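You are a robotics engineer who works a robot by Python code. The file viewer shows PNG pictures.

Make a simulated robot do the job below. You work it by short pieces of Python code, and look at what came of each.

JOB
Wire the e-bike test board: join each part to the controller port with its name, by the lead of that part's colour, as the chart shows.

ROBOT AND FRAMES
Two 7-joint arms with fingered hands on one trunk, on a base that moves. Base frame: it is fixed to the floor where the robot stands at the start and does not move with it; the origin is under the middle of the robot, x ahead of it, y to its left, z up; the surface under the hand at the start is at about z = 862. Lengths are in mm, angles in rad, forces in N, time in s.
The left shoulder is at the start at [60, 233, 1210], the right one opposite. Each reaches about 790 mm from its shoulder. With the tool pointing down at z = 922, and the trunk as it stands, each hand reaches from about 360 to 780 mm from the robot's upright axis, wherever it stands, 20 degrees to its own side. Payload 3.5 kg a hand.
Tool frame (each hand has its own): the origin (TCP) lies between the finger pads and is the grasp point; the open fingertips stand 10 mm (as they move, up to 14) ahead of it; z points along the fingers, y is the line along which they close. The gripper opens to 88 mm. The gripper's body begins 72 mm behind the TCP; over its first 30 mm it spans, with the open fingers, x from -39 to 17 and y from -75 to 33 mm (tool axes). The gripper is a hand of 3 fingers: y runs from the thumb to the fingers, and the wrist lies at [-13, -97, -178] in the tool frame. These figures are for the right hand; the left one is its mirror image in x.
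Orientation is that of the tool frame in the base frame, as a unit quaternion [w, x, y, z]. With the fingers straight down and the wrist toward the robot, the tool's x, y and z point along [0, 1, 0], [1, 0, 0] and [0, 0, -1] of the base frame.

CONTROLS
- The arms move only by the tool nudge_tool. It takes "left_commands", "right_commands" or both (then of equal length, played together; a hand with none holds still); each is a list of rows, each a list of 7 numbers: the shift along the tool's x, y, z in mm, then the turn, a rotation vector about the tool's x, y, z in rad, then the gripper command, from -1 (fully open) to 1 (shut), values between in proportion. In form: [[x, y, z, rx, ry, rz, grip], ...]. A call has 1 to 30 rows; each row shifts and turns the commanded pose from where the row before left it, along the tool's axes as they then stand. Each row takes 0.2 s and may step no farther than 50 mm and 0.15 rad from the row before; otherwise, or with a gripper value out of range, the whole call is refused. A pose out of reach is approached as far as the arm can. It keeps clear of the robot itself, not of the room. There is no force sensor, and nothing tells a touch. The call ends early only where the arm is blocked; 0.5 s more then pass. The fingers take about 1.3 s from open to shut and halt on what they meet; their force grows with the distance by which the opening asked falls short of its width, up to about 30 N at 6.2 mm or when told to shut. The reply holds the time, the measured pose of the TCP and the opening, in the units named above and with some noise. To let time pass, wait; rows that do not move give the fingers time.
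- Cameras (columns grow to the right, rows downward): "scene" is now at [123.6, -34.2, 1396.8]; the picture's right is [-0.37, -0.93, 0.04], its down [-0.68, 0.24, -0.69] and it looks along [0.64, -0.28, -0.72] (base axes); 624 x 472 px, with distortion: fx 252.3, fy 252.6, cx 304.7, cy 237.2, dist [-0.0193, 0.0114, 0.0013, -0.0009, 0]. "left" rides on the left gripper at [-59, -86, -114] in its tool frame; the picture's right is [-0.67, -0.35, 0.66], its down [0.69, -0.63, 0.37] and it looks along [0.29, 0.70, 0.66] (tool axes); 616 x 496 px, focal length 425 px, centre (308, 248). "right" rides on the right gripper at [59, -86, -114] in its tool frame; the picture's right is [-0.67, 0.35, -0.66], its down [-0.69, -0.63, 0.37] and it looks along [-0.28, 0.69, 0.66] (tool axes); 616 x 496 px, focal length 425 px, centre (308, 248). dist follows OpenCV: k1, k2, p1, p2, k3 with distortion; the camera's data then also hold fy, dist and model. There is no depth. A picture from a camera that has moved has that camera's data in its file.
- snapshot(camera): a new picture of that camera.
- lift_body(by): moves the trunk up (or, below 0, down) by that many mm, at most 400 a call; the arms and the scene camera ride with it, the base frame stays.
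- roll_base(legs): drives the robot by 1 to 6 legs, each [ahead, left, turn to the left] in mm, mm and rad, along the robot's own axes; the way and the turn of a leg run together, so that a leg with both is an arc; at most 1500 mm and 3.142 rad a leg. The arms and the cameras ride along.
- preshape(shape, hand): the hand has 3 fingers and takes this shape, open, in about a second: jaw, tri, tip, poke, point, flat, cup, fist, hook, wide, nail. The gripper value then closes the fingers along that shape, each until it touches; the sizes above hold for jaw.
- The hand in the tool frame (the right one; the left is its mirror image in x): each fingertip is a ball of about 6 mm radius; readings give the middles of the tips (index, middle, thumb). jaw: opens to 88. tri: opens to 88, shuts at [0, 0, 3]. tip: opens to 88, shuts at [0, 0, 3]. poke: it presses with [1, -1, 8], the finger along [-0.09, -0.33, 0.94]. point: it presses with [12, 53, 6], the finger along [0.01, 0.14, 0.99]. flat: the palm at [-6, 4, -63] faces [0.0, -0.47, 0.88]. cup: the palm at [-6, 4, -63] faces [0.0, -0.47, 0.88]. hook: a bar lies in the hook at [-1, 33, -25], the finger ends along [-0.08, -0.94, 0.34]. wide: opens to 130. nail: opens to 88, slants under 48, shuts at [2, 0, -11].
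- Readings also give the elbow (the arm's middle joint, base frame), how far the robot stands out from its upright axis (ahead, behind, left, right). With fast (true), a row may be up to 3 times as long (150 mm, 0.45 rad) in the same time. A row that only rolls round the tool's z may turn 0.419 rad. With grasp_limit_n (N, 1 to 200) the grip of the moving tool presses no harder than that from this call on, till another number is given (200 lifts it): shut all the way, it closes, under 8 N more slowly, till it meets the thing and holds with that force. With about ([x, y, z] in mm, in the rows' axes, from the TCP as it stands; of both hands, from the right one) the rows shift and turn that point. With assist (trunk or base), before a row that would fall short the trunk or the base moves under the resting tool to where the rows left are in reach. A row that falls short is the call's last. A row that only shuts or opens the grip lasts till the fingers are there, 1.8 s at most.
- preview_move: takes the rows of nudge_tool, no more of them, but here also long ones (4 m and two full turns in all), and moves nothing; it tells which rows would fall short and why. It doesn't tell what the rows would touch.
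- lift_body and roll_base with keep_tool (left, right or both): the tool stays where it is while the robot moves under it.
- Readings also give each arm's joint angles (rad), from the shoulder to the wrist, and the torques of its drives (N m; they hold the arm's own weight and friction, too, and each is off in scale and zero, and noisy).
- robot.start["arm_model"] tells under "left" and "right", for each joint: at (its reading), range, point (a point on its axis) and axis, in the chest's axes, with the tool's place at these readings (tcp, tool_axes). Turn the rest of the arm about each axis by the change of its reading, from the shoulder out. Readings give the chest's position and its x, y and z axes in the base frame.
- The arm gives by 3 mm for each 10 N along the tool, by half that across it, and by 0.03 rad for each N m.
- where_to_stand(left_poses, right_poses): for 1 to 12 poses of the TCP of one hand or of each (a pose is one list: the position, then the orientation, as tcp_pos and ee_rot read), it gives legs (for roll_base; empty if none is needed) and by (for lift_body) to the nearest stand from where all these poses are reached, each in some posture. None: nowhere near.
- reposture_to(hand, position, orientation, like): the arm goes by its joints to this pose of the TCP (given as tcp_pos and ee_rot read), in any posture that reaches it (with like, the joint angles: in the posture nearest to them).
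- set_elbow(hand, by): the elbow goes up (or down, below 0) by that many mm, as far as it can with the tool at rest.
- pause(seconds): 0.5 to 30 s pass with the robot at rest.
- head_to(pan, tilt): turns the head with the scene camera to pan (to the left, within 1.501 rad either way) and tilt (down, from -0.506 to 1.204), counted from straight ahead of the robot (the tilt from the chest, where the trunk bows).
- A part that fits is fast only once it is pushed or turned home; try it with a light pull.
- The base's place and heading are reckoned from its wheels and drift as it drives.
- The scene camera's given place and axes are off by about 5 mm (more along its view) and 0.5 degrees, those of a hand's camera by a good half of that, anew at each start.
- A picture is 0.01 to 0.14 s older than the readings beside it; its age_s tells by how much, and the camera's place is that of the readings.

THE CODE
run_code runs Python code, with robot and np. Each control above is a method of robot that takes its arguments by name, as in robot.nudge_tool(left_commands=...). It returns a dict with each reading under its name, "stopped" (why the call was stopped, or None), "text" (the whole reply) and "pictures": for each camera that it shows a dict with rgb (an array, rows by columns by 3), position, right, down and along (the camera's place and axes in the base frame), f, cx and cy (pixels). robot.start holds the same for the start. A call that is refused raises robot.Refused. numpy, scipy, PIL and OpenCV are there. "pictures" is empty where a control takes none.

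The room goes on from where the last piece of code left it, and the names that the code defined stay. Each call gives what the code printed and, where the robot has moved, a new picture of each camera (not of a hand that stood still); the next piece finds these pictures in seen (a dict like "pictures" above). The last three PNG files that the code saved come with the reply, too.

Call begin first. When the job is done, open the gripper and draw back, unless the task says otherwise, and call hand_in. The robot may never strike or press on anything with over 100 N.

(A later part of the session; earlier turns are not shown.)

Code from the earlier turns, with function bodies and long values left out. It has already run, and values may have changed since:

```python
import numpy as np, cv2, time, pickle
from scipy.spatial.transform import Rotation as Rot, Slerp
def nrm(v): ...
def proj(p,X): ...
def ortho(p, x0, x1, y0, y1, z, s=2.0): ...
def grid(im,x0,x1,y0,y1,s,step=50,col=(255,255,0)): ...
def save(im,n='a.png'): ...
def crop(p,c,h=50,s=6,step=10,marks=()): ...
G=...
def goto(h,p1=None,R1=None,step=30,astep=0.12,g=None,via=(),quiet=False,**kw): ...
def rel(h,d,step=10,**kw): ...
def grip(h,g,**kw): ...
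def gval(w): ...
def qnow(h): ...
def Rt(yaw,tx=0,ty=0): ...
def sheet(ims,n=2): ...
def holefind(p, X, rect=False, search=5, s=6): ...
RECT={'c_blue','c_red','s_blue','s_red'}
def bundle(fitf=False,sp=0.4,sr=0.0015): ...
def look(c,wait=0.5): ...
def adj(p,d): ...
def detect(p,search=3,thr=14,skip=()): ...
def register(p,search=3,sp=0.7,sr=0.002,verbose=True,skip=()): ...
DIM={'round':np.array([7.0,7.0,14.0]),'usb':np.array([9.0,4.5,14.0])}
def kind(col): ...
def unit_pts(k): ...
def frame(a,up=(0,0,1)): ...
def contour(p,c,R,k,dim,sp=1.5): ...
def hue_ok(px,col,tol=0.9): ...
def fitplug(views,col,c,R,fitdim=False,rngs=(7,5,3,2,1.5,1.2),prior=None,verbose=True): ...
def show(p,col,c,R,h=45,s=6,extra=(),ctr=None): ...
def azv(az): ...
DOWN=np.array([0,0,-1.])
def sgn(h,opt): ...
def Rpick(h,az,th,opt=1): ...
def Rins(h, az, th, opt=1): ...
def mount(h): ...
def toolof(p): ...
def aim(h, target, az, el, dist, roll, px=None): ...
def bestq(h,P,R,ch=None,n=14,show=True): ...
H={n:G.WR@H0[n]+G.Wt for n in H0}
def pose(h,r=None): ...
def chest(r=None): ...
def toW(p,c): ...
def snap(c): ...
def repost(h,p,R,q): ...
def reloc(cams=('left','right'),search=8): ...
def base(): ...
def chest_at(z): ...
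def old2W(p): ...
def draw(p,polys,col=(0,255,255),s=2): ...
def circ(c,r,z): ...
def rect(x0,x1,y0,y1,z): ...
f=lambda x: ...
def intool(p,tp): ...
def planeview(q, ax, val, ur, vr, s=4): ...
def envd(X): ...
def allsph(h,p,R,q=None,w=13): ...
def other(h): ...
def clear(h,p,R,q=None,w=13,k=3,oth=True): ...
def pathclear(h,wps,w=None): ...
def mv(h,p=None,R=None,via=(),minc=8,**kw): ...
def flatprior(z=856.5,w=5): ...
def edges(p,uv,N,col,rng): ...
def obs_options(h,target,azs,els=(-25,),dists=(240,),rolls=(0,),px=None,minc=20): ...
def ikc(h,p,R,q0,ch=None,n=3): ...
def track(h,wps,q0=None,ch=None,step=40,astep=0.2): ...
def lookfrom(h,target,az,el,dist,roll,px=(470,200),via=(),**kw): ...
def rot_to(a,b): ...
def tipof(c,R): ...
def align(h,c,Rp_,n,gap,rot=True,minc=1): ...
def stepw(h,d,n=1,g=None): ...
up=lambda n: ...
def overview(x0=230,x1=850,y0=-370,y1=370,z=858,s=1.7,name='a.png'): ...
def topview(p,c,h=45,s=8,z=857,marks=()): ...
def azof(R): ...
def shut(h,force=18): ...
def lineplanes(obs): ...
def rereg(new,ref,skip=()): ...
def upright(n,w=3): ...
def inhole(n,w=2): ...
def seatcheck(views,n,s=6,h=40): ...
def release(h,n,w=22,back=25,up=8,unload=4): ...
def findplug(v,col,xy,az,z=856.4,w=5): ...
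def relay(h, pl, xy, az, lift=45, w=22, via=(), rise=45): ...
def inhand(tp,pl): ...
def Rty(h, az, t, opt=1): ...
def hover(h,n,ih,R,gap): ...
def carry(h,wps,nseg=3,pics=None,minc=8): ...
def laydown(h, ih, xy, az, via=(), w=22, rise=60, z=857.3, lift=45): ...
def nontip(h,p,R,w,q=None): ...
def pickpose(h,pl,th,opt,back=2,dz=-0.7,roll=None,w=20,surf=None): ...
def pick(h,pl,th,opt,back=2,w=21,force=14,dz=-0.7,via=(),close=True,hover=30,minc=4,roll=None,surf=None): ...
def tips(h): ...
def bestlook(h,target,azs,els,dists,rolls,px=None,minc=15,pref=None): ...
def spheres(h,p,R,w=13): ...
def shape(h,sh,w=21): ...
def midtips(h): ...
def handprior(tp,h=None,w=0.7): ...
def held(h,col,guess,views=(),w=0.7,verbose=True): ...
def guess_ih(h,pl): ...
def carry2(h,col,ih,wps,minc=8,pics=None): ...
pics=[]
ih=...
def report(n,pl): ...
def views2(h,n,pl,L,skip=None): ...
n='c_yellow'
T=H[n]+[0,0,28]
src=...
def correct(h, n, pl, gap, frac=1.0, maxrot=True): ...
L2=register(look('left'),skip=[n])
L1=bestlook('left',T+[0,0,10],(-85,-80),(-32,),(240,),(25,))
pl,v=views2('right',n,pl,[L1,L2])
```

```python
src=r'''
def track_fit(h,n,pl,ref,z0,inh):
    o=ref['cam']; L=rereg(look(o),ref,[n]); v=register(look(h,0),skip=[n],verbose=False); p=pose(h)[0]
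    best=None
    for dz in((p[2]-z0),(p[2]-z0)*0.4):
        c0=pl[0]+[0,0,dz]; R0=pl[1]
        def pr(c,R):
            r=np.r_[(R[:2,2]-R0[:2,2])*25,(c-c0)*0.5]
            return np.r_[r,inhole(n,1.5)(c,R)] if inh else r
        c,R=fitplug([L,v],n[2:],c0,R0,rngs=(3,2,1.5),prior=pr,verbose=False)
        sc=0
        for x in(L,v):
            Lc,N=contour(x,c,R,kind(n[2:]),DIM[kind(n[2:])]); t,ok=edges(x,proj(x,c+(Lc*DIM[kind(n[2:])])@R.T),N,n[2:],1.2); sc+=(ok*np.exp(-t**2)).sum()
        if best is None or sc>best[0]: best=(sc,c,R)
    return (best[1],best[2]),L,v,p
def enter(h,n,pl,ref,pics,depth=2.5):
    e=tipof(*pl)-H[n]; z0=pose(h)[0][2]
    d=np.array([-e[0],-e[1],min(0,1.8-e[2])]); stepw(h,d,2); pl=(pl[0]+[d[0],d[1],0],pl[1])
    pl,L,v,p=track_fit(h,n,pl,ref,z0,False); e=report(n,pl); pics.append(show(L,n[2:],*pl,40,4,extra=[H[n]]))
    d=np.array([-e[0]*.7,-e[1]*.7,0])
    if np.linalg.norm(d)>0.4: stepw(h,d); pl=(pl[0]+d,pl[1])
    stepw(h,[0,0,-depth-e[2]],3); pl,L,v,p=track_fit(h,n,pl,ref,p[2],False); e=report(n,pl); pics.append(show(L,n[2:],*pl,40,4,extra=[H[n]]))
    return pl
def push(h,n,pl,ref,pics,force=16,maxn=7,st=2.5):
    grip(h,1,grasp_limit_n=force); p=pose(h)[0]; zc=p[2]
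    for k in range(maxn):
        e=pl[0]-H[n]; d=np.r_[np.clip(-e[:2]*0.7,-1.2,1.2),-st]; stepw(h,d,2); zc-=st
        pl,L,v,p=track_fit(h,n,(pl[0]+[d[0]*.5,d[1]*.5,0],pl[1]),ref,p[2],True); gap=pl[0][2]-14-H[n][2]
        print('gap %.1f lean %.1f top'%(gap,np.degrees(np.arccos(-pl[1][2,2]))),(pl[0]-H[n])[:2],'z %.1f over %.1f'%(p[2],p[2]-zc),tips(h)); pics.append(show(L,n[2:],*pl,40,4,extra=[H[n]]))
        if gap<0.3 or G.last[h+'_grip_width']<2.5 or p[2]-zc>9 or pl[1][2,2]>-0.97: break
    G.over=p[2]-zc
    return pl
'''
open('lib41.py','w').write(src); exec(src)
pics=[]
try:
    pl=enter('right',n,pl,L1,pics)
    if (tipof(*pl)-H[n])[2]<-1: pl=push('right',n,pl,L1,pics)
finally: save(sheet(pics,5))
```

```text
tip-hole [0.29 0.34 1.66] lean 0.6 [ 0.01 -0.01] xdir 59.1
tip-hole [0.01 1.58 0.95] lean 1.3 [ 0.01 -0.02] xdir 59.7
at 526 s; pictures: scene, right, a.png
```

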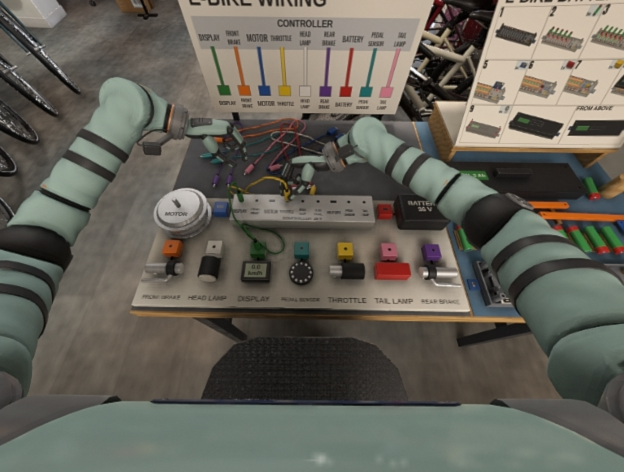

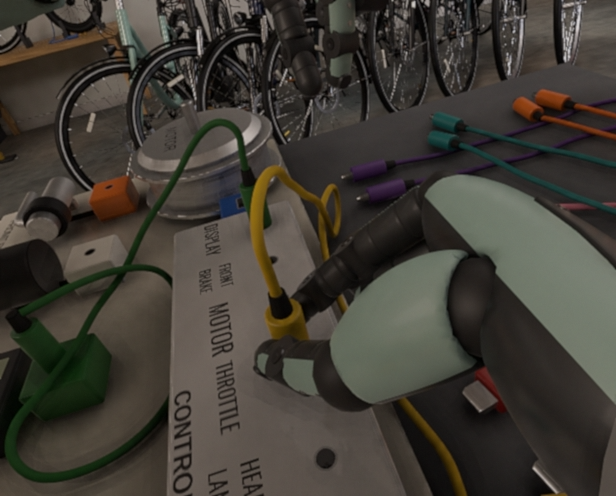

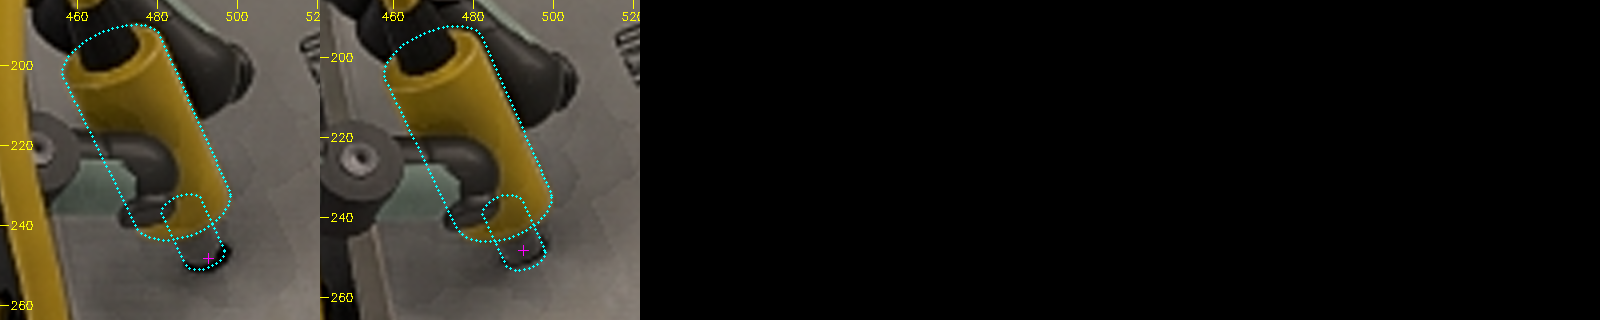

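```python
pics=[]
z0=pose('right')[0][2]; stepw('right',[0,0,4.5],2); stepw('right',[0,-1.5,0]); 
pl,L,v,p=track_fit('right',n,(pl[0]+[0,-1.2,0],pl[1]),L1,z0,False); e=report(n,pl); pics.append(show(L,'yellow',*pl,40,5,extra=[H[n]]))
for k in range(2):
    stepw('right',[-e[0]*.5,-e[1]*.5,-2],2); pl,L,v,p=track_fit('right',n,pl,L1,p[2],False); e=report(n,pl); print(p); pics.append(show(L,'yellow',*pl,40,5,extra=[H[n]]))
save(sheet(pics,4))
```

```text
tip-hole [1.25 0.44 4.74] lean 2.6 [ 0.03 -0.04] xdir 60.0
tip-hole [ 0.21 -0.23  3.63] lean 3.3 [ 0.03 -0.05] xdir 60.0
[480.43  34.94 922.9 ]
tip-hole [-0.07 -0.04  1.51] lean 1.9 [ 0.01 -0.03] xdir 60.2
[480.91  35.1  920.6 ]
at 531 s; pictures: scene, a.png
```

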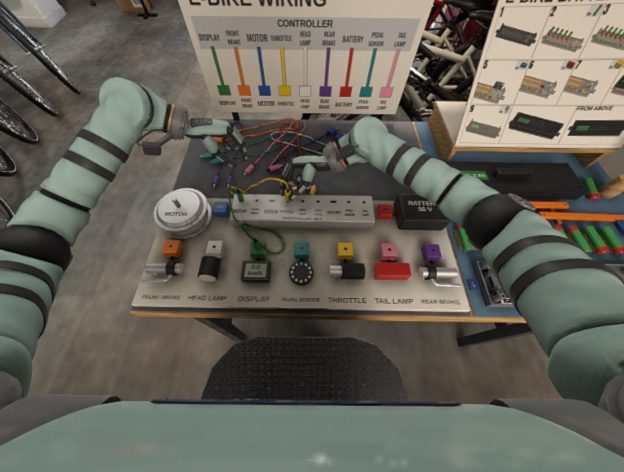

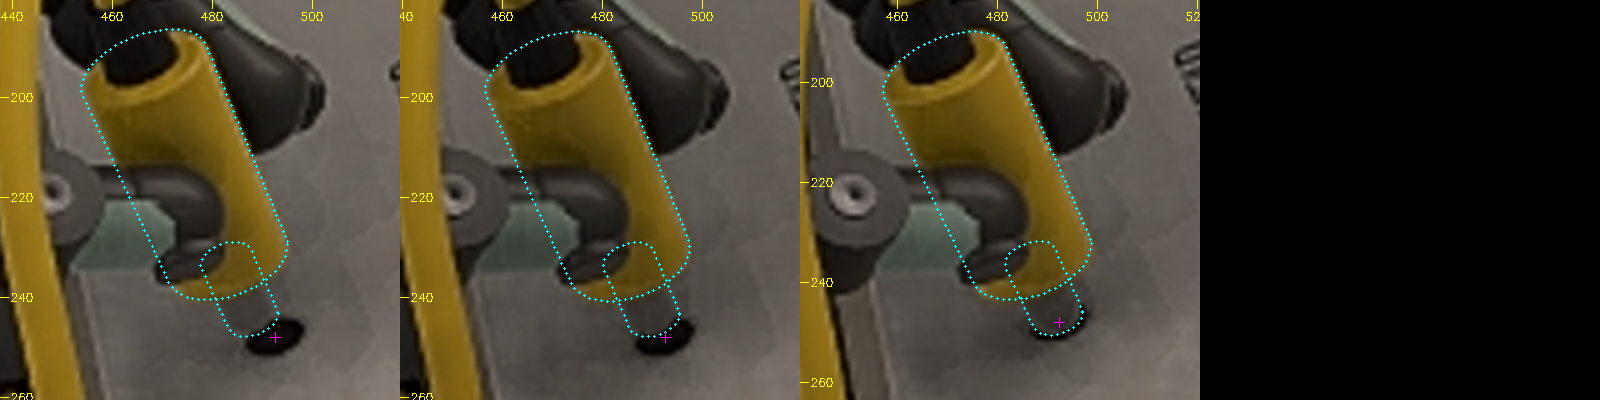

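```python
pics=[]
try:
    for k in range(2):
        stepw('right',[-e[0]*.5,-e[1]*.5,-1.8],2); pl,L,v,p=track_fit('right',n,pl,L1,p[2],False); e=report(n,pl); print(p); pics.append(show(L,'yellow',*pl,40,4,extra=[H[n]]))
    if e[2]<-0.7: pl=push('right',n,pl,L1,pics)
finally: save(sheet(pics,5))
```

```text
tip-hole [ 0.13 -0.74 -0.73] lean 2.1 [-0.03 -0.02] xdir 60.2
[481.03  35.73 918.7 ]
tip-hole [-0.05 -1.77 -2.38] lean 1.3 [-0.02  0.  ] xdir 60.3
[479.94  35.58 917.  ]
gap 2.8 lean 1.4 top [ 0.36 -0.27] z 914.2 over -0.8 w 4.0 i [2.8 1.6 1.1] m [ -7.6  -2.5 -49.7] t [-1.  -2.   1.7]
gap 2.5 lean 1.3 top [ 0.34 -0.16] z 913.9 over 1.4 w 2.4 i [2.8 0.5 1.5] m [ -7.6  -2.5 -49.7] t [-1.1 -2.9  1. ]
at 537 s; pictures: scene, right, a.png
```

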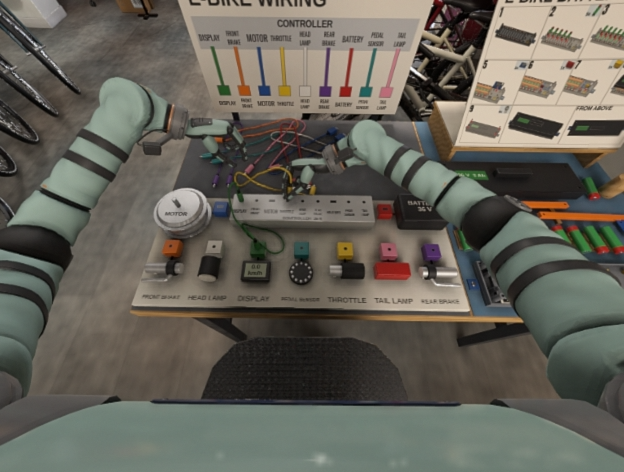

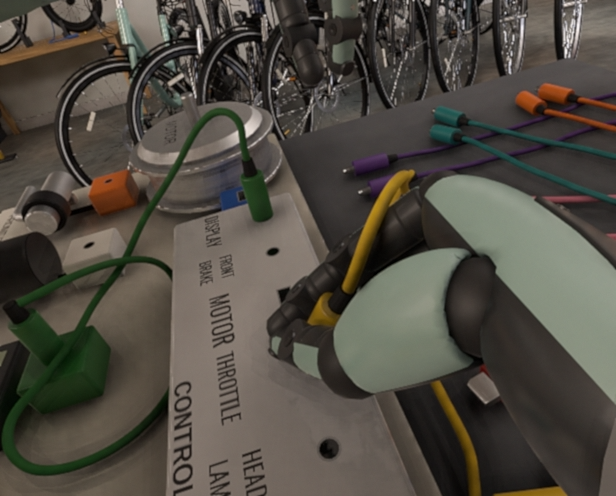

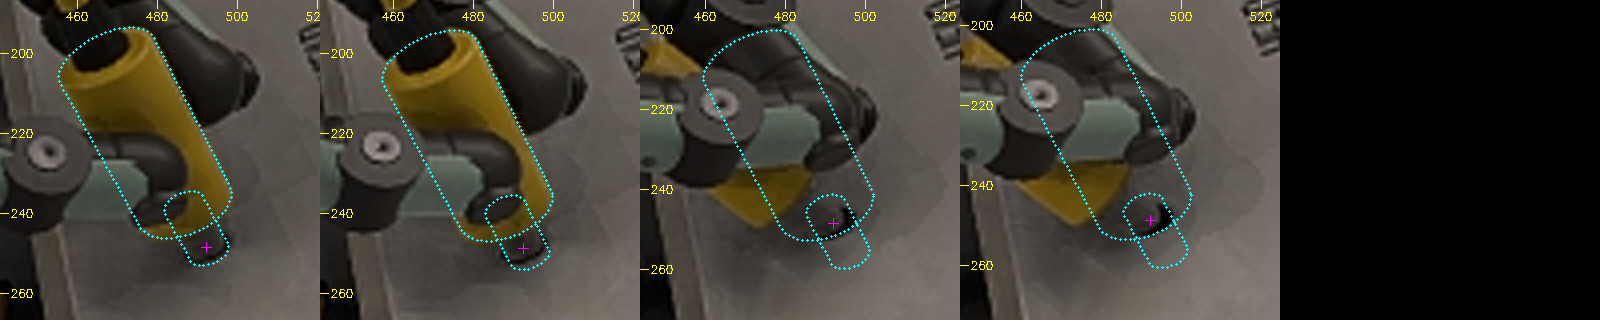

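```python
L=rereg(look('left'),L1,[n]); v=register(look('right',0),skip=[n])
print(tips('right'))
save(sheet([crop(np.clip(L['rgb']*1.3,0,255).astype(np.uint8),(460,215),70,6,20,marks=[proj(L,H[n])]),crop(np.clip(v['rgb']*1.3,0,255).astype(np.uint8),(320,320),70,6,20,marks=[proj(v,H[n])])]))
```

```text
right reg 5 rms 0.16 d [ 0.58  0.03 -0.49] [-1.54  1.06 -0.44]
w 2.0 i [2.8 0.5 1.5] m [ -7.6  -2.5 -49.7] t [-1.1 -2.9  1. ]
at 538 s; pictures: scene, a.png
```

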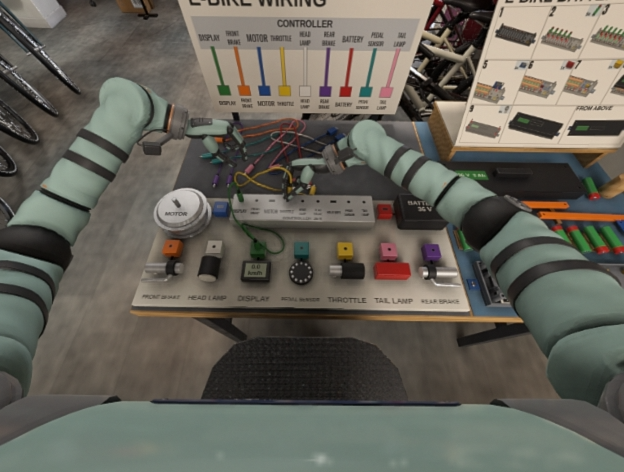

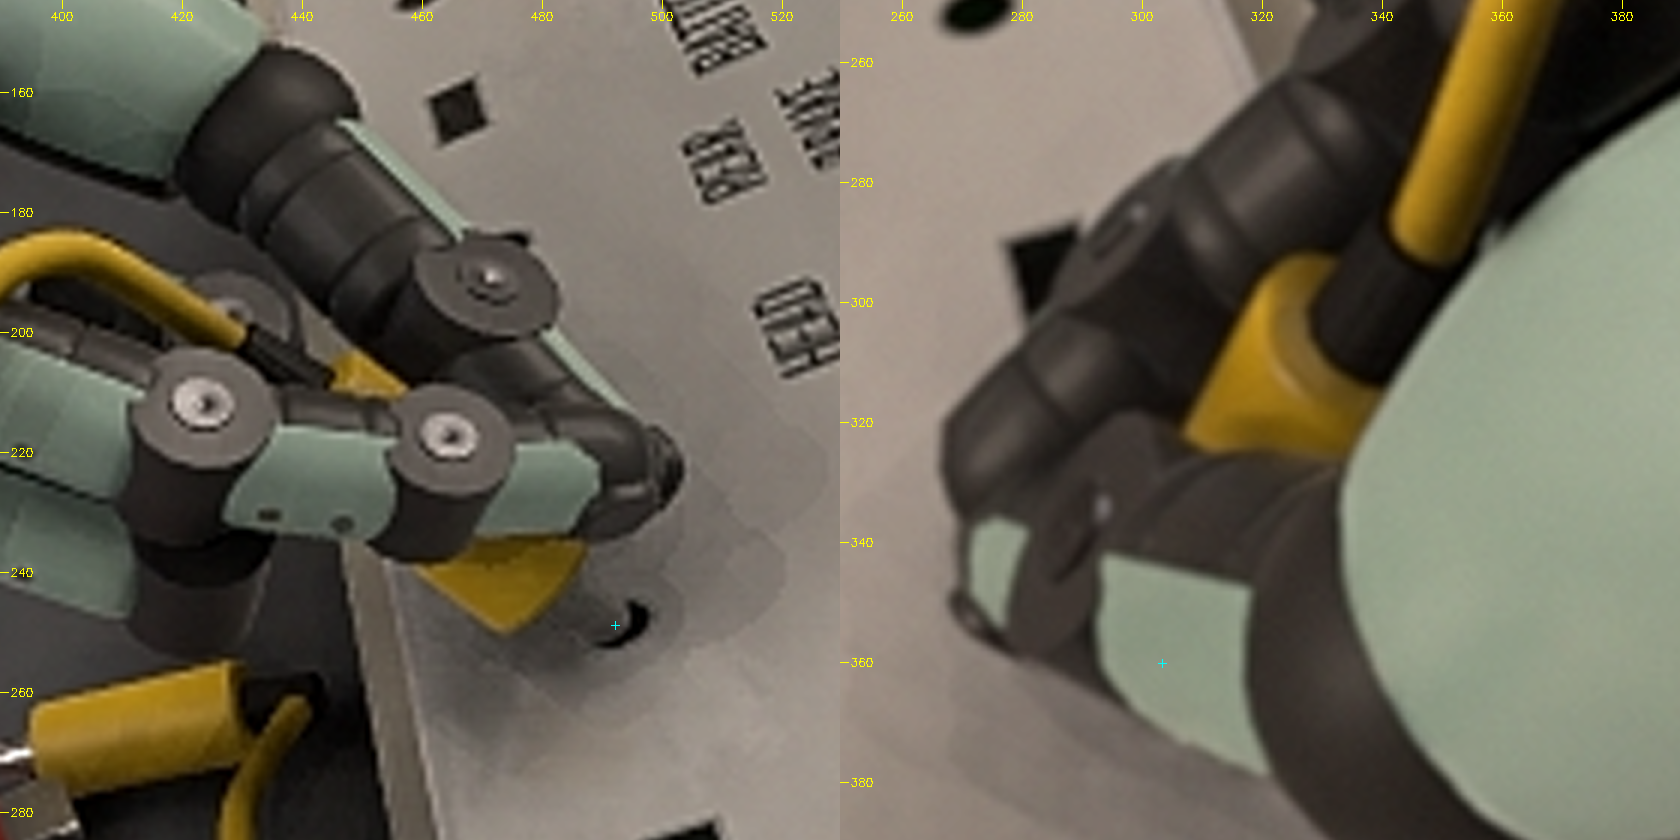

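```python
mv('left',[470,250,1060],Rt(-70,10,-10),via=[(pose('left')[0]+[0,30,50],None)])
stepw('right',[0,0,25],4); print(tips('right'))
mv('right',[560,-60,935],Rt(45,0,25),step=12)
a1=look('right'); print(tips('right'))
mv('right',[650,-200,900],Rt(25,0,-5),step=12,astep=0.07,via=[([600,-130,930],Rt(35,0,10))])
a2=look('right'); print(tips('right'))
save(sheet([a1,a2]))
```

```text
left at [ 471.15  246.73 1061.9 ] err [ 1.15 -3.27  1.9 ] ang 0.005 w 10.5
   q [ 1.13  1.18 -0.62  1.62  2.48 -1.92  0.17] clr (68.7, 'ttip', 'rel_c_green')
w 0.5 i [1.8 0.1 1. ] m [ -7.6  -2.5 -49.7] t [-5.3 -0.7  0. ]
right at [559.27 -59.62 934.4 ] err [-0.73  0.38 -0.6 ] ang 0.006 w 1.0
   q [ 1.21  0.74 -1.01  1.33  2.02 -1.08  0.29] clr (31.4, 'itip', 'ctrl')
w 1.0 i [ 1.9 -0.5  1. ] m [ -7.6  -2.5 -49.7] t [-3.9 -0.1 -0.9]
right at [ 650.07 -201.53  903.  ] err [ 0.07 -1.53  3.  ] ang 0.006 w 1.8
   q [ 1.27  0.87 -1.19  1.3   1.38 -0.96  0.61] clr (40.6, 'itip', 'table')
w 1.5 i [ 1.9 -0.5  1. ] m [ -7.6  -2.5 -49.7] t [-4.6 -0.4  0.4]
at 550 s; pictures: scene, right, left, a.png
```

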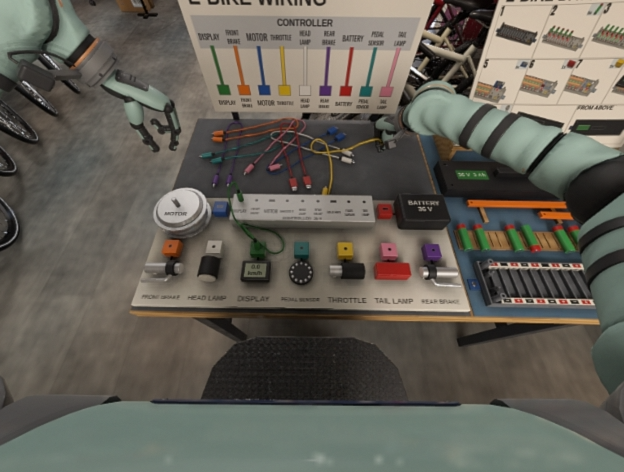

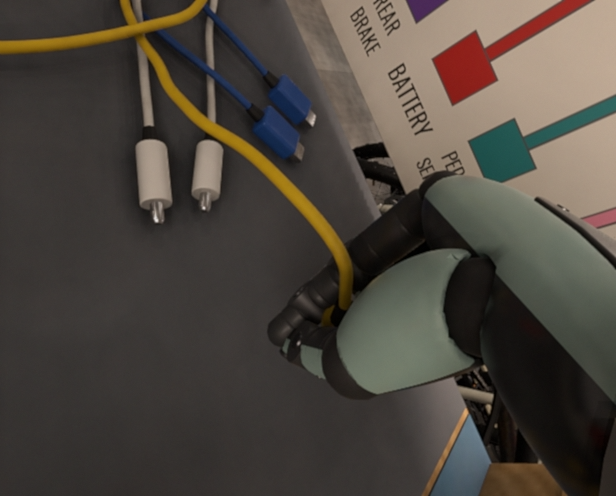

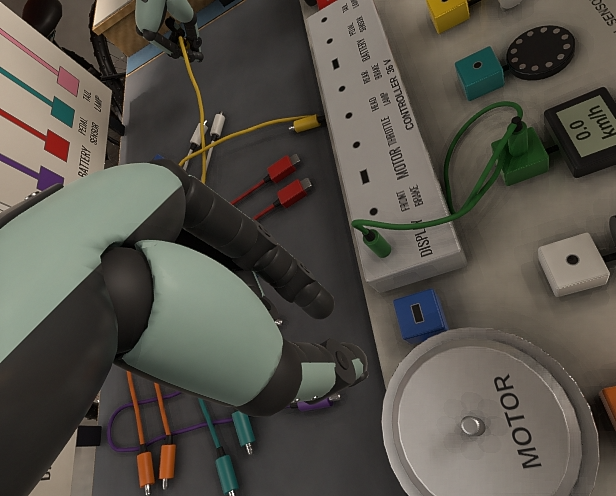

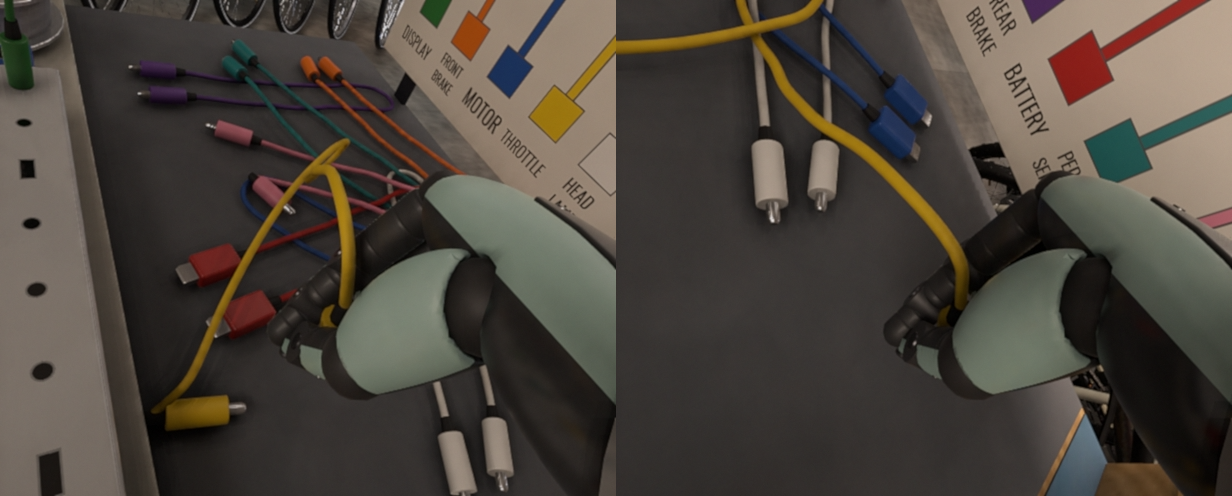

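```python
mv('right',[665,-225,872],Rt(20,0,-30),step=8,astep=0.07,minc=4)
grip('right',gval(24),grasp_limit_n=11); rel('right',[0,0,60],step=10)
mv('right',[600,-190,985],Rt(40,22,0))
v=register(look('right'))
save(grid(ortho(v,470,760,-320,80,857,3),470,760,-320,80,3))
```

```text
right at [ 663.06 -222.93  867.8 ] err [-1.94  2.07 -4.2 ] ang 0.010 w 0.6
   q [ 1.29  0.74 -1.35  1.28  0.93 -1.19  0.98] clr (13.0, 'itip', 'table')
right at [ 664.51 -222.44  930.2 ] err [1.51 0.8  2.3 ] ang 0.000 w 23.1
right at [ 598.64 -193.85  985.  ] err [-1.36 -3.85  0.  ] ang 0.007 w 23.2
   q [ 1.49  0.83 -1.17  1.18  2.02 -1.59  0.42] clr (82.8, 'itip', 'table')
right reg 0 rms -1.00 d [0. 0. 0.] [0. 0. 0.]
at 558 s; pictures: scene, right, a.png
```

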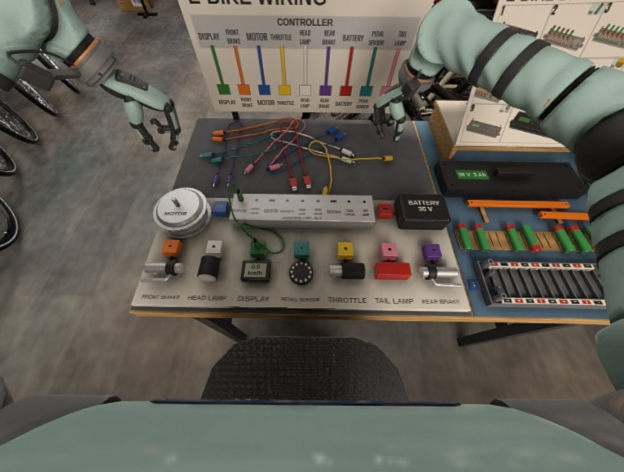

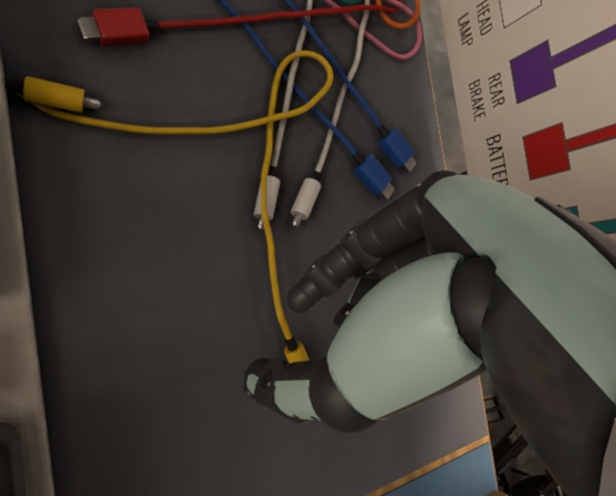

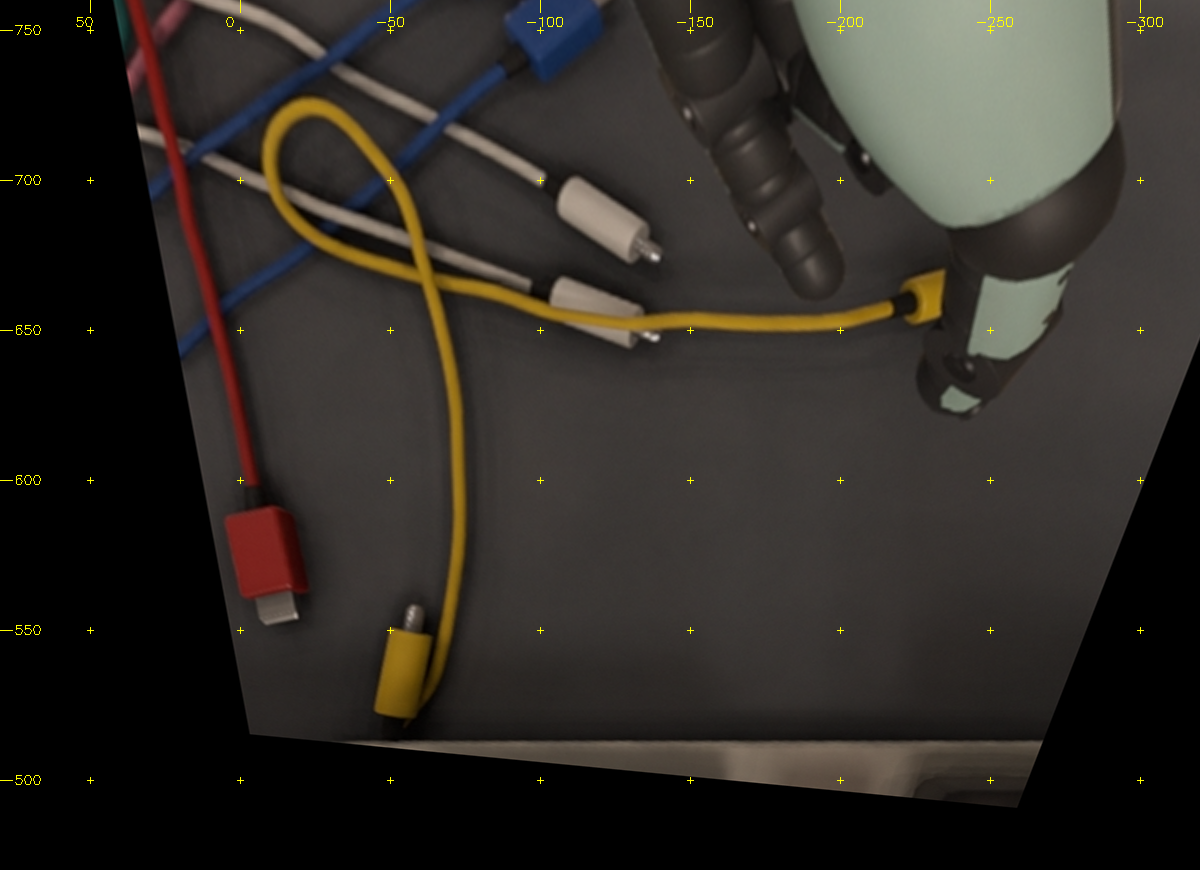

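```python
src=r'''
NOM=np.array([0,-0.4,2.6])
def midtips(h):
    ft=np.array(G.last[h+'_fingertips']); m=(ft[0]+ft[2])/2 if G.last[h+'_shape'] in('tip','nail') else ((ft[0]+ft[1])/2+ft[2])/2
    return (m+NOM+[0.6 if h=='right' else -0.6,0,0])/2
def held(h,col,guess,views=(),w=1.0,verbose=False):
    G.h=h; v=register(look(h),verbose=False); tp=toolof(v)
    pl=fitplug([v]+list(views),col,tp[0]+tp[1]@guess[0],tp[1]@guess[1],prior=handprior(tp,h,w),verbose=verbose)
    t,R=tp; c=R.T@(pl[0]-t); Rl=R.T@pl[1]; a=Rl[:,2]; d=c-midtips(h); al=d@a; off=d-al*a; out=nrm(np.array([0,0,1.])-a*a[2])
    G.out=off@out; G.th=np.degrees(np.arctan2(a[2],abs(a[0])))
    print('   th %.1f ytilt %.1f behind %.1f outward %.1f y %.1f | %s'%(G.th,np.degrees(np.arcsin(a[1])),al,G.out,off[1],tips(h)))
    return (c,Rl),pl,v
def handprior(tp,h=None,w=0.7):
    t,R=tp; m=midtips(h or G.h)
    def f(c,Rp_):
        cl=R.T@(c-t); a=R.T@Rp_[:,2]; d=m-cl; d=d-a*(d@a); return np.r_[d*w*[.15,2,.15],a[1]*10*w]
    return f
def goodpick(h,col,pl,th,opt,force=13,back=1,dz=1.0,tol=1.1,tries=3,**kw):
    pick(h,pl,th,opt,force=force,dz=dz,roll=0,back=back,**kw); ih=guess_ih(h,pl); up=12
    for k in range(tries):
        stepw(h,[0,0,up],3); ih,p2,v=held(h,col,ih)
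        if G.last[h+'_grip_width']<2.5: raise RuntimeError('missed')
        if abs(G.out-0.1)<tol or k==tries-1: break
        o=G.out-0.1; stepw(h,[0,0,-up+0.5],3); grip(h,gval(19)); stepw(h,[0,0,-0.5-np.clip(o,-2.5,2.5)],2); shut(h,force)
    return ih,p2,v
'''
open('lib42.py','w').write(src); exec(src)
mv('right',[665,-240,945],Rt(15,5,0)); v=look('right'); y2=findplug(v,'yellow',(662,-236),-78)
for th in(40,45): p,R=pickpose('right',y2,th,2,roll=0); print(th,nontip('right',p,R,21))
ih,pl,v=goodpick('right','yellow',y2,43,2); save(show(v,'yellow',*pl,h=55))
```

```text
right at [ 666.07 -238.97  945.7 ] err [1.07 1.03 0.7 ] ang 0.005 w 23.2
   q [ 1.36  0.87 -1.15  1.13  1.63 -1.16  0.64] clr (72.8, 'flange', 'stand')
yellow c [ 662.27 -236.92  856.4 ] axis [0.322, -0.947, 0.0] az -71.2 n [(75, 111)] mad 0.12 
40 [(9.8, 'cam', 'ctrl'), (18.2, 'ipip', 'table'), (27.9, 'mpip', 'table')]
45 [(4.6, 'cam', 'ctrl'), (15.8, 'ipip', 'table'), (25.8, 'tmcp', 'table')]
clear [(7.0, 'cam', 'ctrl'), (18.5, 'ipip', 'table'), (28.7, 'tmcp', 'table')]
right at [ 662.8  -234.06  887.  ] err [ 1.41  0.31 -2.34] ang 0.003 w 23.2
   q [ 1.35  0.71 -1.45  1.32  0.84 -1.38  1.1 ] clr (26.2, 'cam', 'ctrl')
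down err [-1.63  0.41  1.16] [[-0.9, 18.7, 4.2], [-7.5, -2.8, -38.4], [-0.3, -19.1, 1.9]]
width 7.6 [[2.0, 8.1, 4.1], [-6.6, -3.0, -47.3], [0.5, -11.6, 1.8]]
   th 75.9 ytilt 0.0 behind 14.9 outward 0.5 y 0.0 | w 7.5 i [2.  8.1 4.1] m [ -6.8  -1.9 -49.6] t [  1.1 -11.6   3.3]
at 568 s; pictures: scene, right, a.png
```

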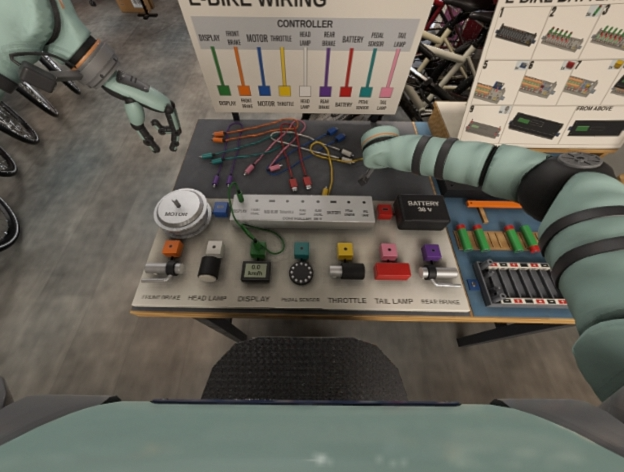

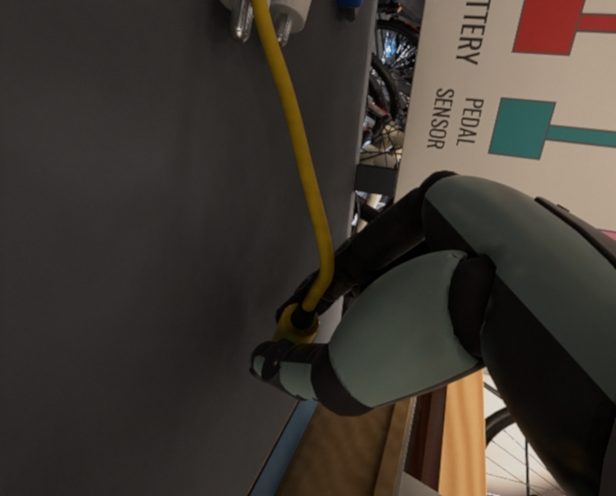

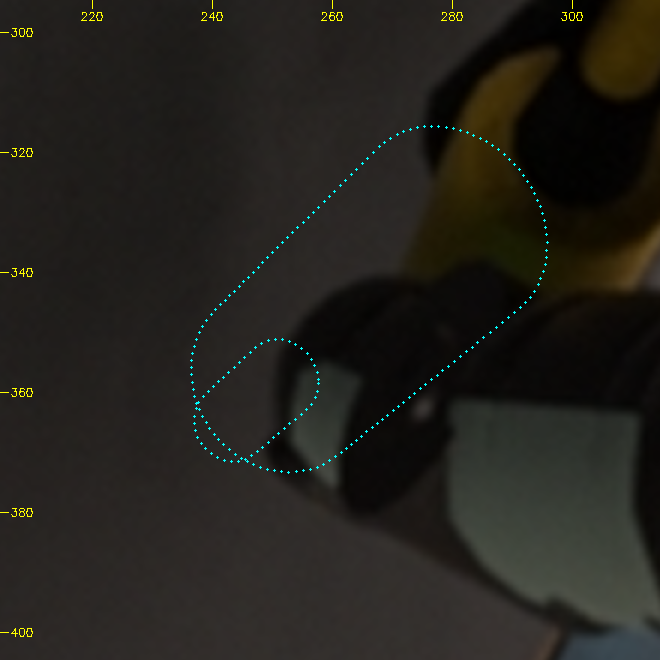

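```python
import os, glob, time
print(os.getcwd())
fs=sorted(glob.glob('lib*.py'),key=lambda s:int(s[3:-3]) if s[3:-3].isdigit() else -1)
print(fs)
tot=0
for f in fs:
    tot+=len(open(f).read())
print(tot)
import re
defs={}
for f in fs:
    src=open(f).read()
    for m in re.finditer(r'^def (\w+)\(',src,re.M):
        defs[m.group(1)]=f
print(defs)
```

```text
/workdir/runs/start0
['lib0.py', 'lib1.py', 'lib2.py', 'lib3.py', 'lib4.py', 'lib5.py', 'lib6.py', 'lib7.py', 'lib8.py', 'lib9.py', 'lib10.py', 'lib11.py', 'lib12.py', 'lib13.py', 'lib14.py', 'lib15.py', 'lib16.py', 'lib17.py', 'lib18.py', 'lib19.py', 'lib20.py', 'lib21.py', 'lib22.py', 'lib23.py', 'lib24.py', 'lib25.py', 'lib26.py', 'lib27.py', 'lib28.py', 'lib29.py', 'lib30.py', 'lib31.py', 'lib32.py', 'lib33.py', 'lib34.py', 'lib35.py', 'lib36.py', 'lib37.py', 'lib38.py', 'lib39.py', 'lib40.py', 'lib41.py', 'lib42.py']
46105
{'q2R': 'lib0.py', 'R2q': 'lib0.py', 'nrm': 'lib0.py', 'camR': 'lib0.py', 'ray': 'lib0.py', 'onz': 'lib0.py', 'proj': 'lib0.py', 'tri': 'lib0.py', 'ortho': 'lib0.py', 'grid': 'lib0.py', 'save': 'lib0.py', 'crop': 'lib0.py', 'upd': 'lib1.py', 'pose': 'lib14.py', 'rows_between': 'lib1.py', 'send': 'lib1.py', 'path_rows': 'lib1.py', 'goto': 'lib1.py', 'rel': 'lib1.py', 'grip': 'lib1.py', 'gval': 'lib1.py', 'preview': 'lib1.py', 'snap': 'lib14.py', 'rodr': 'lib2.py', 'chest': 'lib14.py', 'fk': 'lib2.py', 'ik': 'lib2.py', 'qnow': 'lib2.py', 'Rz': 'lib3.py', 'Rx': 'lib3.py', 'Ry': 'lib3.py', 'Rt': 'lib3.py', 'armpts': 'lib4.py', 'qscore': 'lib4.py', 'qcost': 'lib4.py', 'iksols': 'lib4.py', 'jpath': 'lib5.py', 'repost': 'lib14.py', 'safe_goto': 'lib6.py', 'sheet': 'lib7.py', 'cal': 'lib7.py', 'holefind': 'lib7.py', 'look': 'lib8.py', 'adj': 'lib9.py', 'detect': 'lib9.py', 'register': 'lib9.py', 'kind':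 'lib10.py', 'unit_pts': 'lib10.py', 'frame': 'lib10.py', 'contour': 'lib10.py', 'hue_ok': 'lib10.py', 'edges': 'lib17.py', 'fitplug': 'lib10.py', 'show': 'lib10.py', 'azv': 'lib10.py', 'sgn': 'lib11.py', 'Rpick': 'lib11.py', 'Rins': 'lib11.py', 'mount': 'lib12.py', 'toolof': 'lib12.py', 'aim': 'lib12.py', 'track': 'lib19.py', 'chest_at': 'lib14.py', 'bestq': 'lib13.py', 'toW': 'lib14.py', 'reloc': 'lib14.py', 'base': 'lib14.py', 'old2W': 'lib14.py', 'intool': 'lib15.py', 'planeview': 'lib15.py', 'spheres': 'lib36.py', 'envd': 'lib16.py', 'allsph': 'lib16.py', 'other': 'lib16.py', 'clear': 'lib16.py', 'pathclear': 'lib16.py', 'mv': 'lib16.py', 'flatprior': 'lib16.py', 'obs_options': 'lib18.py', 'ikc': 'lib19.py', 'lookfrom': 'lib20.py', 'rot_to': 'lib21.py', 'tipof': 'lib21.py', 'stepw': 'lib22.py', 'overview': 'lib23.py', 'topview': 'lib24.py', 'azof': 'lib25.py', 'pickpose': 'lib34.py', 'pick': 'lib34.py', 'shut': 'lib25.py', 'rereg': 'lib26.py', 'upright': 'lib26.py', 'inhole': 'lib26.py', 'seatcheck': 'lib27.py', 'release': 'lib27.py', 'nontip': 'lib34.py', 'findplug': 'lib28.py', 'relay': 'lib29.py', 'handprior': 'lib42.py', 'inhand': 'lib30.py', 'Rty': 'lib31.py', 'hover': 'lib31.py', 'tips': 'lib34.py', 'carry': 'lib32.py', 'laydown': 'lib33.py', 'bestlook': 'lib35.py', 'shape': 'lib36.py', 'midtips': 'lib42.py', 'held': 'lib42.py', 'guess_ih': 'lib37.py', 'carry2': 'lib38.py', 'report': 'lib39.py', 'views2': 'lib39.py', 'correct': 'lib40.py', 'track_fit': 'lib41.py', 'enter': 'lib41.py', 'push': 'lib41.py', 'goodpick': 'lib42.py'}
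at 568 s; pictures: none, as the robot has not moved
```

```python
import ast
def src_of(name):
    f=defs[name]; s=open(f).read(); t=ast.parse(s)
    out=None
    for n in t.body:
        if isinstance(n,ast.FunctionDef) and n.name==name: out=ast.get_source_segment(s,n)
    return out
for n in ['q2R','R2q','nrm','camR','ray','onz','proj','tri','ortho','grid','save','crop','upd','pose','rows_between','send','path_rows','goto','rel','grip','gval','preview','snap','chest','fk','ik','qnow','Rt','armpts','qscore','qcost','iksols','jpath','repost','sheet','look','adj','detect','register','kind','unit_pts','frame','contour','hue_ok','edges']:
    print(src_of(n))
```

```text
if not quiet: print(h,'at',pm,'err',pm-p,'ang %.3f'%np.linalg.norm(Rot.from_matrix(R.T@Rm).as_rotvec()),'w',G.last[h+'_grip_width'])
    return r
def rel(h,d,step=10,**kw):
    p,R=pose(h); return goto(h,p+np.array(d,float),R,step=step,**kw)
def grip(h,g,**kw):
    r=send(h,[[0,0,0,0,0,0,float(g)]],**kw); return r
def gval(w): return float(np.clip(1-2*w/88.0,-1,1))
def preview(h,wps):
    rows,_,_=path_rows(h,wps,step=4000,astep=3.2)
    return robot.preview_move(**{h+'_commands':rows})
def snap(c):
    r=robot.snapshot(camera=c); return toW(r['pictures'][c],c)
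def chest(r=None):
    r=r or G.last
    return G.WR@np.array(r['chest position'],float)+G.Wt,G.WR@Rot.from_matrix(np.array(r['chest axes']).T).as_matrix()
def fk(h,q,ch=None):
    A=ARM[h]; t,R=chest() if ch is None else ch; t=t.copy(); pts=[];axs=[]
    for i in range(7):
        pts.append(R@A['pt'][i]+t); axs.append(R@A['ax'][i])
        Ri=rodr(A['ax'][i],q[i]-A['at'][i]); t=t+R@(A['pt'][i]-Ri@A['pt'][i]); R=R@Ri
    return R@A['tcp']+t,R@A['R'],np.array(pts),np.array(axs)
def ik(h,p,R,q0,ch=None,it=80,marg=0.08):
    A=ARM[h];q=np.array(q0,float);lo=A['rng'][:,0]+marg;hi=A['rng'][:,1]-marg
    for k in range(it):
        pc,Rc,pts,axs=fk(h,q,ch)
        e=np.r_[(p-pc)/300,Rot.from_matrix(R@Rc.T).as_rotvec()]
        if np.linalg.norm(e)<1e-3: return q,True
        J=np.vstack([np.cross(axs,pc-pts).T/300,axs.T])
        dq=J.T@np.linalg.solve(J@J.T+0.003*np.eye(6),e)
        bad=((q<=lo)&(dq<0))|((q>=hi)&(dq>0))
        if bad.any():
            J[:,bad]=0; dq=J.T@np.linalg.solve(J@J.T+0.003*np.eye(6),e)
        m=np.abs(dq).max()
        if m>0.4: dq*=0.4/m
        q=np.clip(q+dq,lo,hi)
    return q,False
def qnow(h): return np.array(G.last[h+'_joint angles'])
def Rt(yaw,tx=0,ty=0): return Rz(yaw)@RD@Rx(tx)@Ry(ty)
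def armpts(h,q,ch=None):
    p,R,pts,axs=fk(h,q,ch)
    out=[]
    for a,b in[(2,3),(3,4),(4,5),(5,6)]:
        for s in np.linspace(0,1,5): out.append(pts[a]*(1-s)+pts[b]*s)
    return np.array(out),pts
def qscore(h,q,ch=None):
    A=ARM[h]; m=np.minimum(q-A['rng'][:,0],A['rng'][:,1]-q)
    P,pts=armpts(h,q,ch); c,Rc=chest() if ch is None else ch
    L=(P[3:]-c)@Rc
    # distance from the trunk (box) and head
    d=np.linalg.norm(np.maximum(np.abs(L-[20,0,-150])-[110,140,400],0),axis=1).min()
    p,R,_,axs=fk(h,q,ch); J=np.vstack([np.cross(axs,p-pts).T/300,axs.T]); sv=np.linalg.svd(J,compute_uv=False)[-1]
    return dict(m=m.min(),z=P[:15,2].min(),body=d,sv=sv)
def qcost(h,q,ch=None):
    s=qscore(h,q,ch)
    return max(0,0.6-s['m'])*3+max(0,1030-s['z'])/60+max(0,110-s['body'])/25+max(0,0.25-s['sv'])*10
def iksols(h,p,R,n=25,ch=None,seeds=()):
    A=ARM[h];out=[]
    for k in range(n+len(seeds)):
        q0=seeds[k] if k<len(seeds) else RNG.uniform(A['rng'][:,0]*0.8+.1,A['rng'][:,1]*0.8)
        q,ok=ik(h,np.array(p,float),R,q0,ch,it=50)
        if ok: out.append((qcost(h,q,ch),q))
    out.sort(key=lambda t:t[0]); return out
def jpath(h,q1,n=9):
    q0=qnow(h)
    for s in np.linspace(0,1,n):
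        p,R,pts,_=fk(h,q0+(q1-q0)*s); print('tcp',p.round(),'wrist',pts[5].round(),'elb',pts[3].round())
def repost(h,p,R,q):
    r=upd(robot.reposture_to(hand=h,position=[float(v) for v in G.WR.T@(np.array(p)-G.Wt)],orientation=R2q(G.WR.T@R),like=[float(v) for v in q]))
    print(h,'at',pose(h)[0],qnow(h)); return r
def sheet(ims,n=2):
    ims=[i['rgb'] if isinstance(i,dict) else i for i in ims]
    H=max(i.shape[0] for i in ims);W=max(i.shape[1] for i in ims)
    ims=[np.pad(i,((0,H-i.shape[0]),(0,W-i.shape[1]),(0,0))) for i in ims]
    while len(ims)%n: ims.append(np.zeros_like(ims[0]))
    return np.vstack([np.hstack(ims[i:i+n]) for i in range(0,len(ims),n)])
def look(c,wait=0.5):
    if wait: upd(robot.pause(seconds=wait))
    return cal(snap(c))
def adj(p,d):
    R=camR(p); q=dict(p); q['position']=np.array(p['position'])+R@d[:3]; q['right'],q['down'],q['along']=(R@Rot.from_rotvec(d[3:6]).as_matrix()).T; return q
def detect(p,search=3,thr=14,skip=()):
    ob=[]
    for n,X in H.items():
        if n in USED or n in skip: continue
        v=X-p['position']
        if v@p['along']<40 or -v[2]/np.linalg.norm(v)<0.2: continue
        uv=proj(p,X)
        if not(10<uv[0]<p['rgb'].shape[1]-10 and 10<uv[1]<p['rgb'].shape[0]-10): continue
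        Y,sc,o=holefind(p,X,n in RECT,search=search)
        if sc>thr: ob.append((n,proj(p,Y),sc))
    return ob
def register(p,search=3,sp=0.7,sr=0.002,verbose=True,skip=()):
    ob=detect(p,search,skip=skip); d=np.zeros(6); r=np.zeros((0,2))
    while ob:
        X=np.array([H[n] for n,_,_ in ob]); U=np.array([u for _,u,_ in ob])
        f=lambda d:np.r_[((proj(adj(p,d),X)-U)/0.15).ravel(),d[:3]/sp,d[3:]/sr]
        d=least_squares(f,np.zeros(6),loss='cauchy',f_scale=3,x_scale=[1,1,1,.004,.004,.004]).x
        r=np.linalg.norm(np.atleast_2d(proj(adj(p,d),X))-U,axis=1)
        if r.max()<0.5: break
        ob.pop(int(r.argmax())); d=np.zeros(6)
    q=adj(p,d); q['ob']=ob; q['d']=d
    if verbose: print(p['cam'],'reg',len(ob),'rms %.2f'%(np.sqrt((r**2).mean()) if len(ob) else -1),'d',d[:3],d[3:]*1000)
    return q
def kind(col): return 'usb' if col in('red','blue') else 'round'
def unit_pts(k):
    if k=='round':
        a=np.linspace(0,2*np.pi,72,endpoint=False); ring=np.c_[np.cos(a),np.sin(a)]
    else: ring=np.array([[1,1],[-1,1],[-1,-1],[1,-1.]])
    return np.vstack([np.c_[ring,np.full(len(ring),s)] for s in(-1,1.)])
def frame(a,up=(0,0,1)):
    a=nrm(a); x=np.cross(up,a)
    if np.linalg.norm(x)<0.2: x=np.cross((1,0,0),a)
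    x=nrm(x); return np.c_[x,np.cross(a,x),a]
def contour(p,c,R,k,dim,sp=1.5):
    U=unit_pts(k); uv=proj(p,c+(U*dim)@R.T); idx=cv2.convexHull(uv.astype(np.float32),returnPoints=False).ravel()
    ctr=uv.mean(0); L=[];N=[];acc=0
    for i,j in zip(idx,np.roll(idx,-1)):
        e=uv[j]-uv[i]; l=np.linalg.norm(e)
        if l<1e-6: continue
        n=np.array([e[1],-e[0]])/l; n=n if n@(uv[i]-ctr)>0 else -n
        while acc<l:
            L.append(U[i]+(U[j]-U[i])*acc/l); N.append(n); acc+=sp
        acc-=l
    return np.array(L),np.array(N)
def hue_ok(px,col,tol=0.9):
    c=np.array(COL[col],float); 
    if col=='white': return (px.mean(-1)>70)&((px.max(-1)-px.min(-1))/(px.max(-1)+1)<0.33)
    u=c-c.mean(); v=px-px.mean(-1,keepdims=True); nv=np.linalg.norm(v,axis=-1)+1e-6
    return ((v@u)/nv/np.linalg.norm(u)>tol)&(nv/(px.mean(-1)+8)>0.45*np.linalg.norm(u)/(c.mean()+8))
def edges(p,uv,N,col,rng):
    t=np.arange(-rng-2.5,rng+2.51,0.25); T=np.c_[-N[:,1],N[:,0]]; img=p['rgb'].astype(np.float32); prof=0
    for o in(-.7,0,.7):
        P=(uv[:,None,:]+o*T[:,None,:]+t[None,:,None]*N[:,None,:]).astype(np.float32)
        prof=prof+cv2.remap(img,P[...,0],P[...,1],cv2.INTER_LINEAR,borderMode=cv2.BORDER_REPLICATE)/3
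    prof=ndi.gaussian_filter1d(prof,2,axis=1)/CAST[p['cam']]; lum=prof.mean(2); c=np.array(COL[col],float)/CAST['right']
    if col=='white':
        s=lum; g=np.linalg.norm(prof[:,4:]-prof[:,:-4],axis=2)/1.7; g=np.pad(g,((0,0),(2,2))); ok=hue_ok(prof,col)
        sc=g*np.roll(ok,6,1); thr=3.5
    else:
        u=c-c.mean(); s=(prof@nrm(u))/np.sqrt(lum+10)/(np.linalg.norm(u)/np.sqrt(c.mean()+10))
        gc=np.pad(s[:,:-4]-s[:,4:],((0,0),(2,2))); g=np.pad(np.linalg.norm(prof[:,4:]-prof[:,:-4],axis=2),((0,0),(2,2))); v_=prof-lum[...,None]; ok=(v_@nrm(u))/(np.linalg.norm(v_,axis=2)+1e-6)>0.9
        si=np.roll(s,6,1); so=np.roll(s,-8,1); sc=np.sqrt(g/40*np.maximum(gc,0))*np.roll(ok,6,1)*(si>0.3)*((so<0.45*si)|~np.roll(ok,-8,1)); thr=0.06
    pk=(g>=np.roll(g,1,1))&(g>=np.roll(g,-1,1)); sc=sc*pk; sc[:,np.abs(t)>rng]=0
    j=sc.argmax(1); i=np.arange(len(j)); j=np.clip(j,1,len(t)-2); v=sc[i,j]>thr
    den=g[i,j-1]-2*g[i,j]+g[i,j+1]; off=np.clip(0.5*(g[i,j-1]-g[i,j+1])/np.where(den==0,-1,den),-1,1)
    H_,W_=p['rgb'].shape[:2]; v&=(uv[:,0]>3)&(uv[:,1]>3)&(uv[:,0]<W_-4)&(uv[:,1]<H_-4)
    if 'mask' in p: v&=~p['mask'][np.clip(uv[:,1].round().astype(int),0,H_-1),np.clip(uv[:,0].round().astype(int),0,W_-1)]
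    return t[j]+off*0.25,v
at 568 s; pictures: none, as the robot has not moved
```

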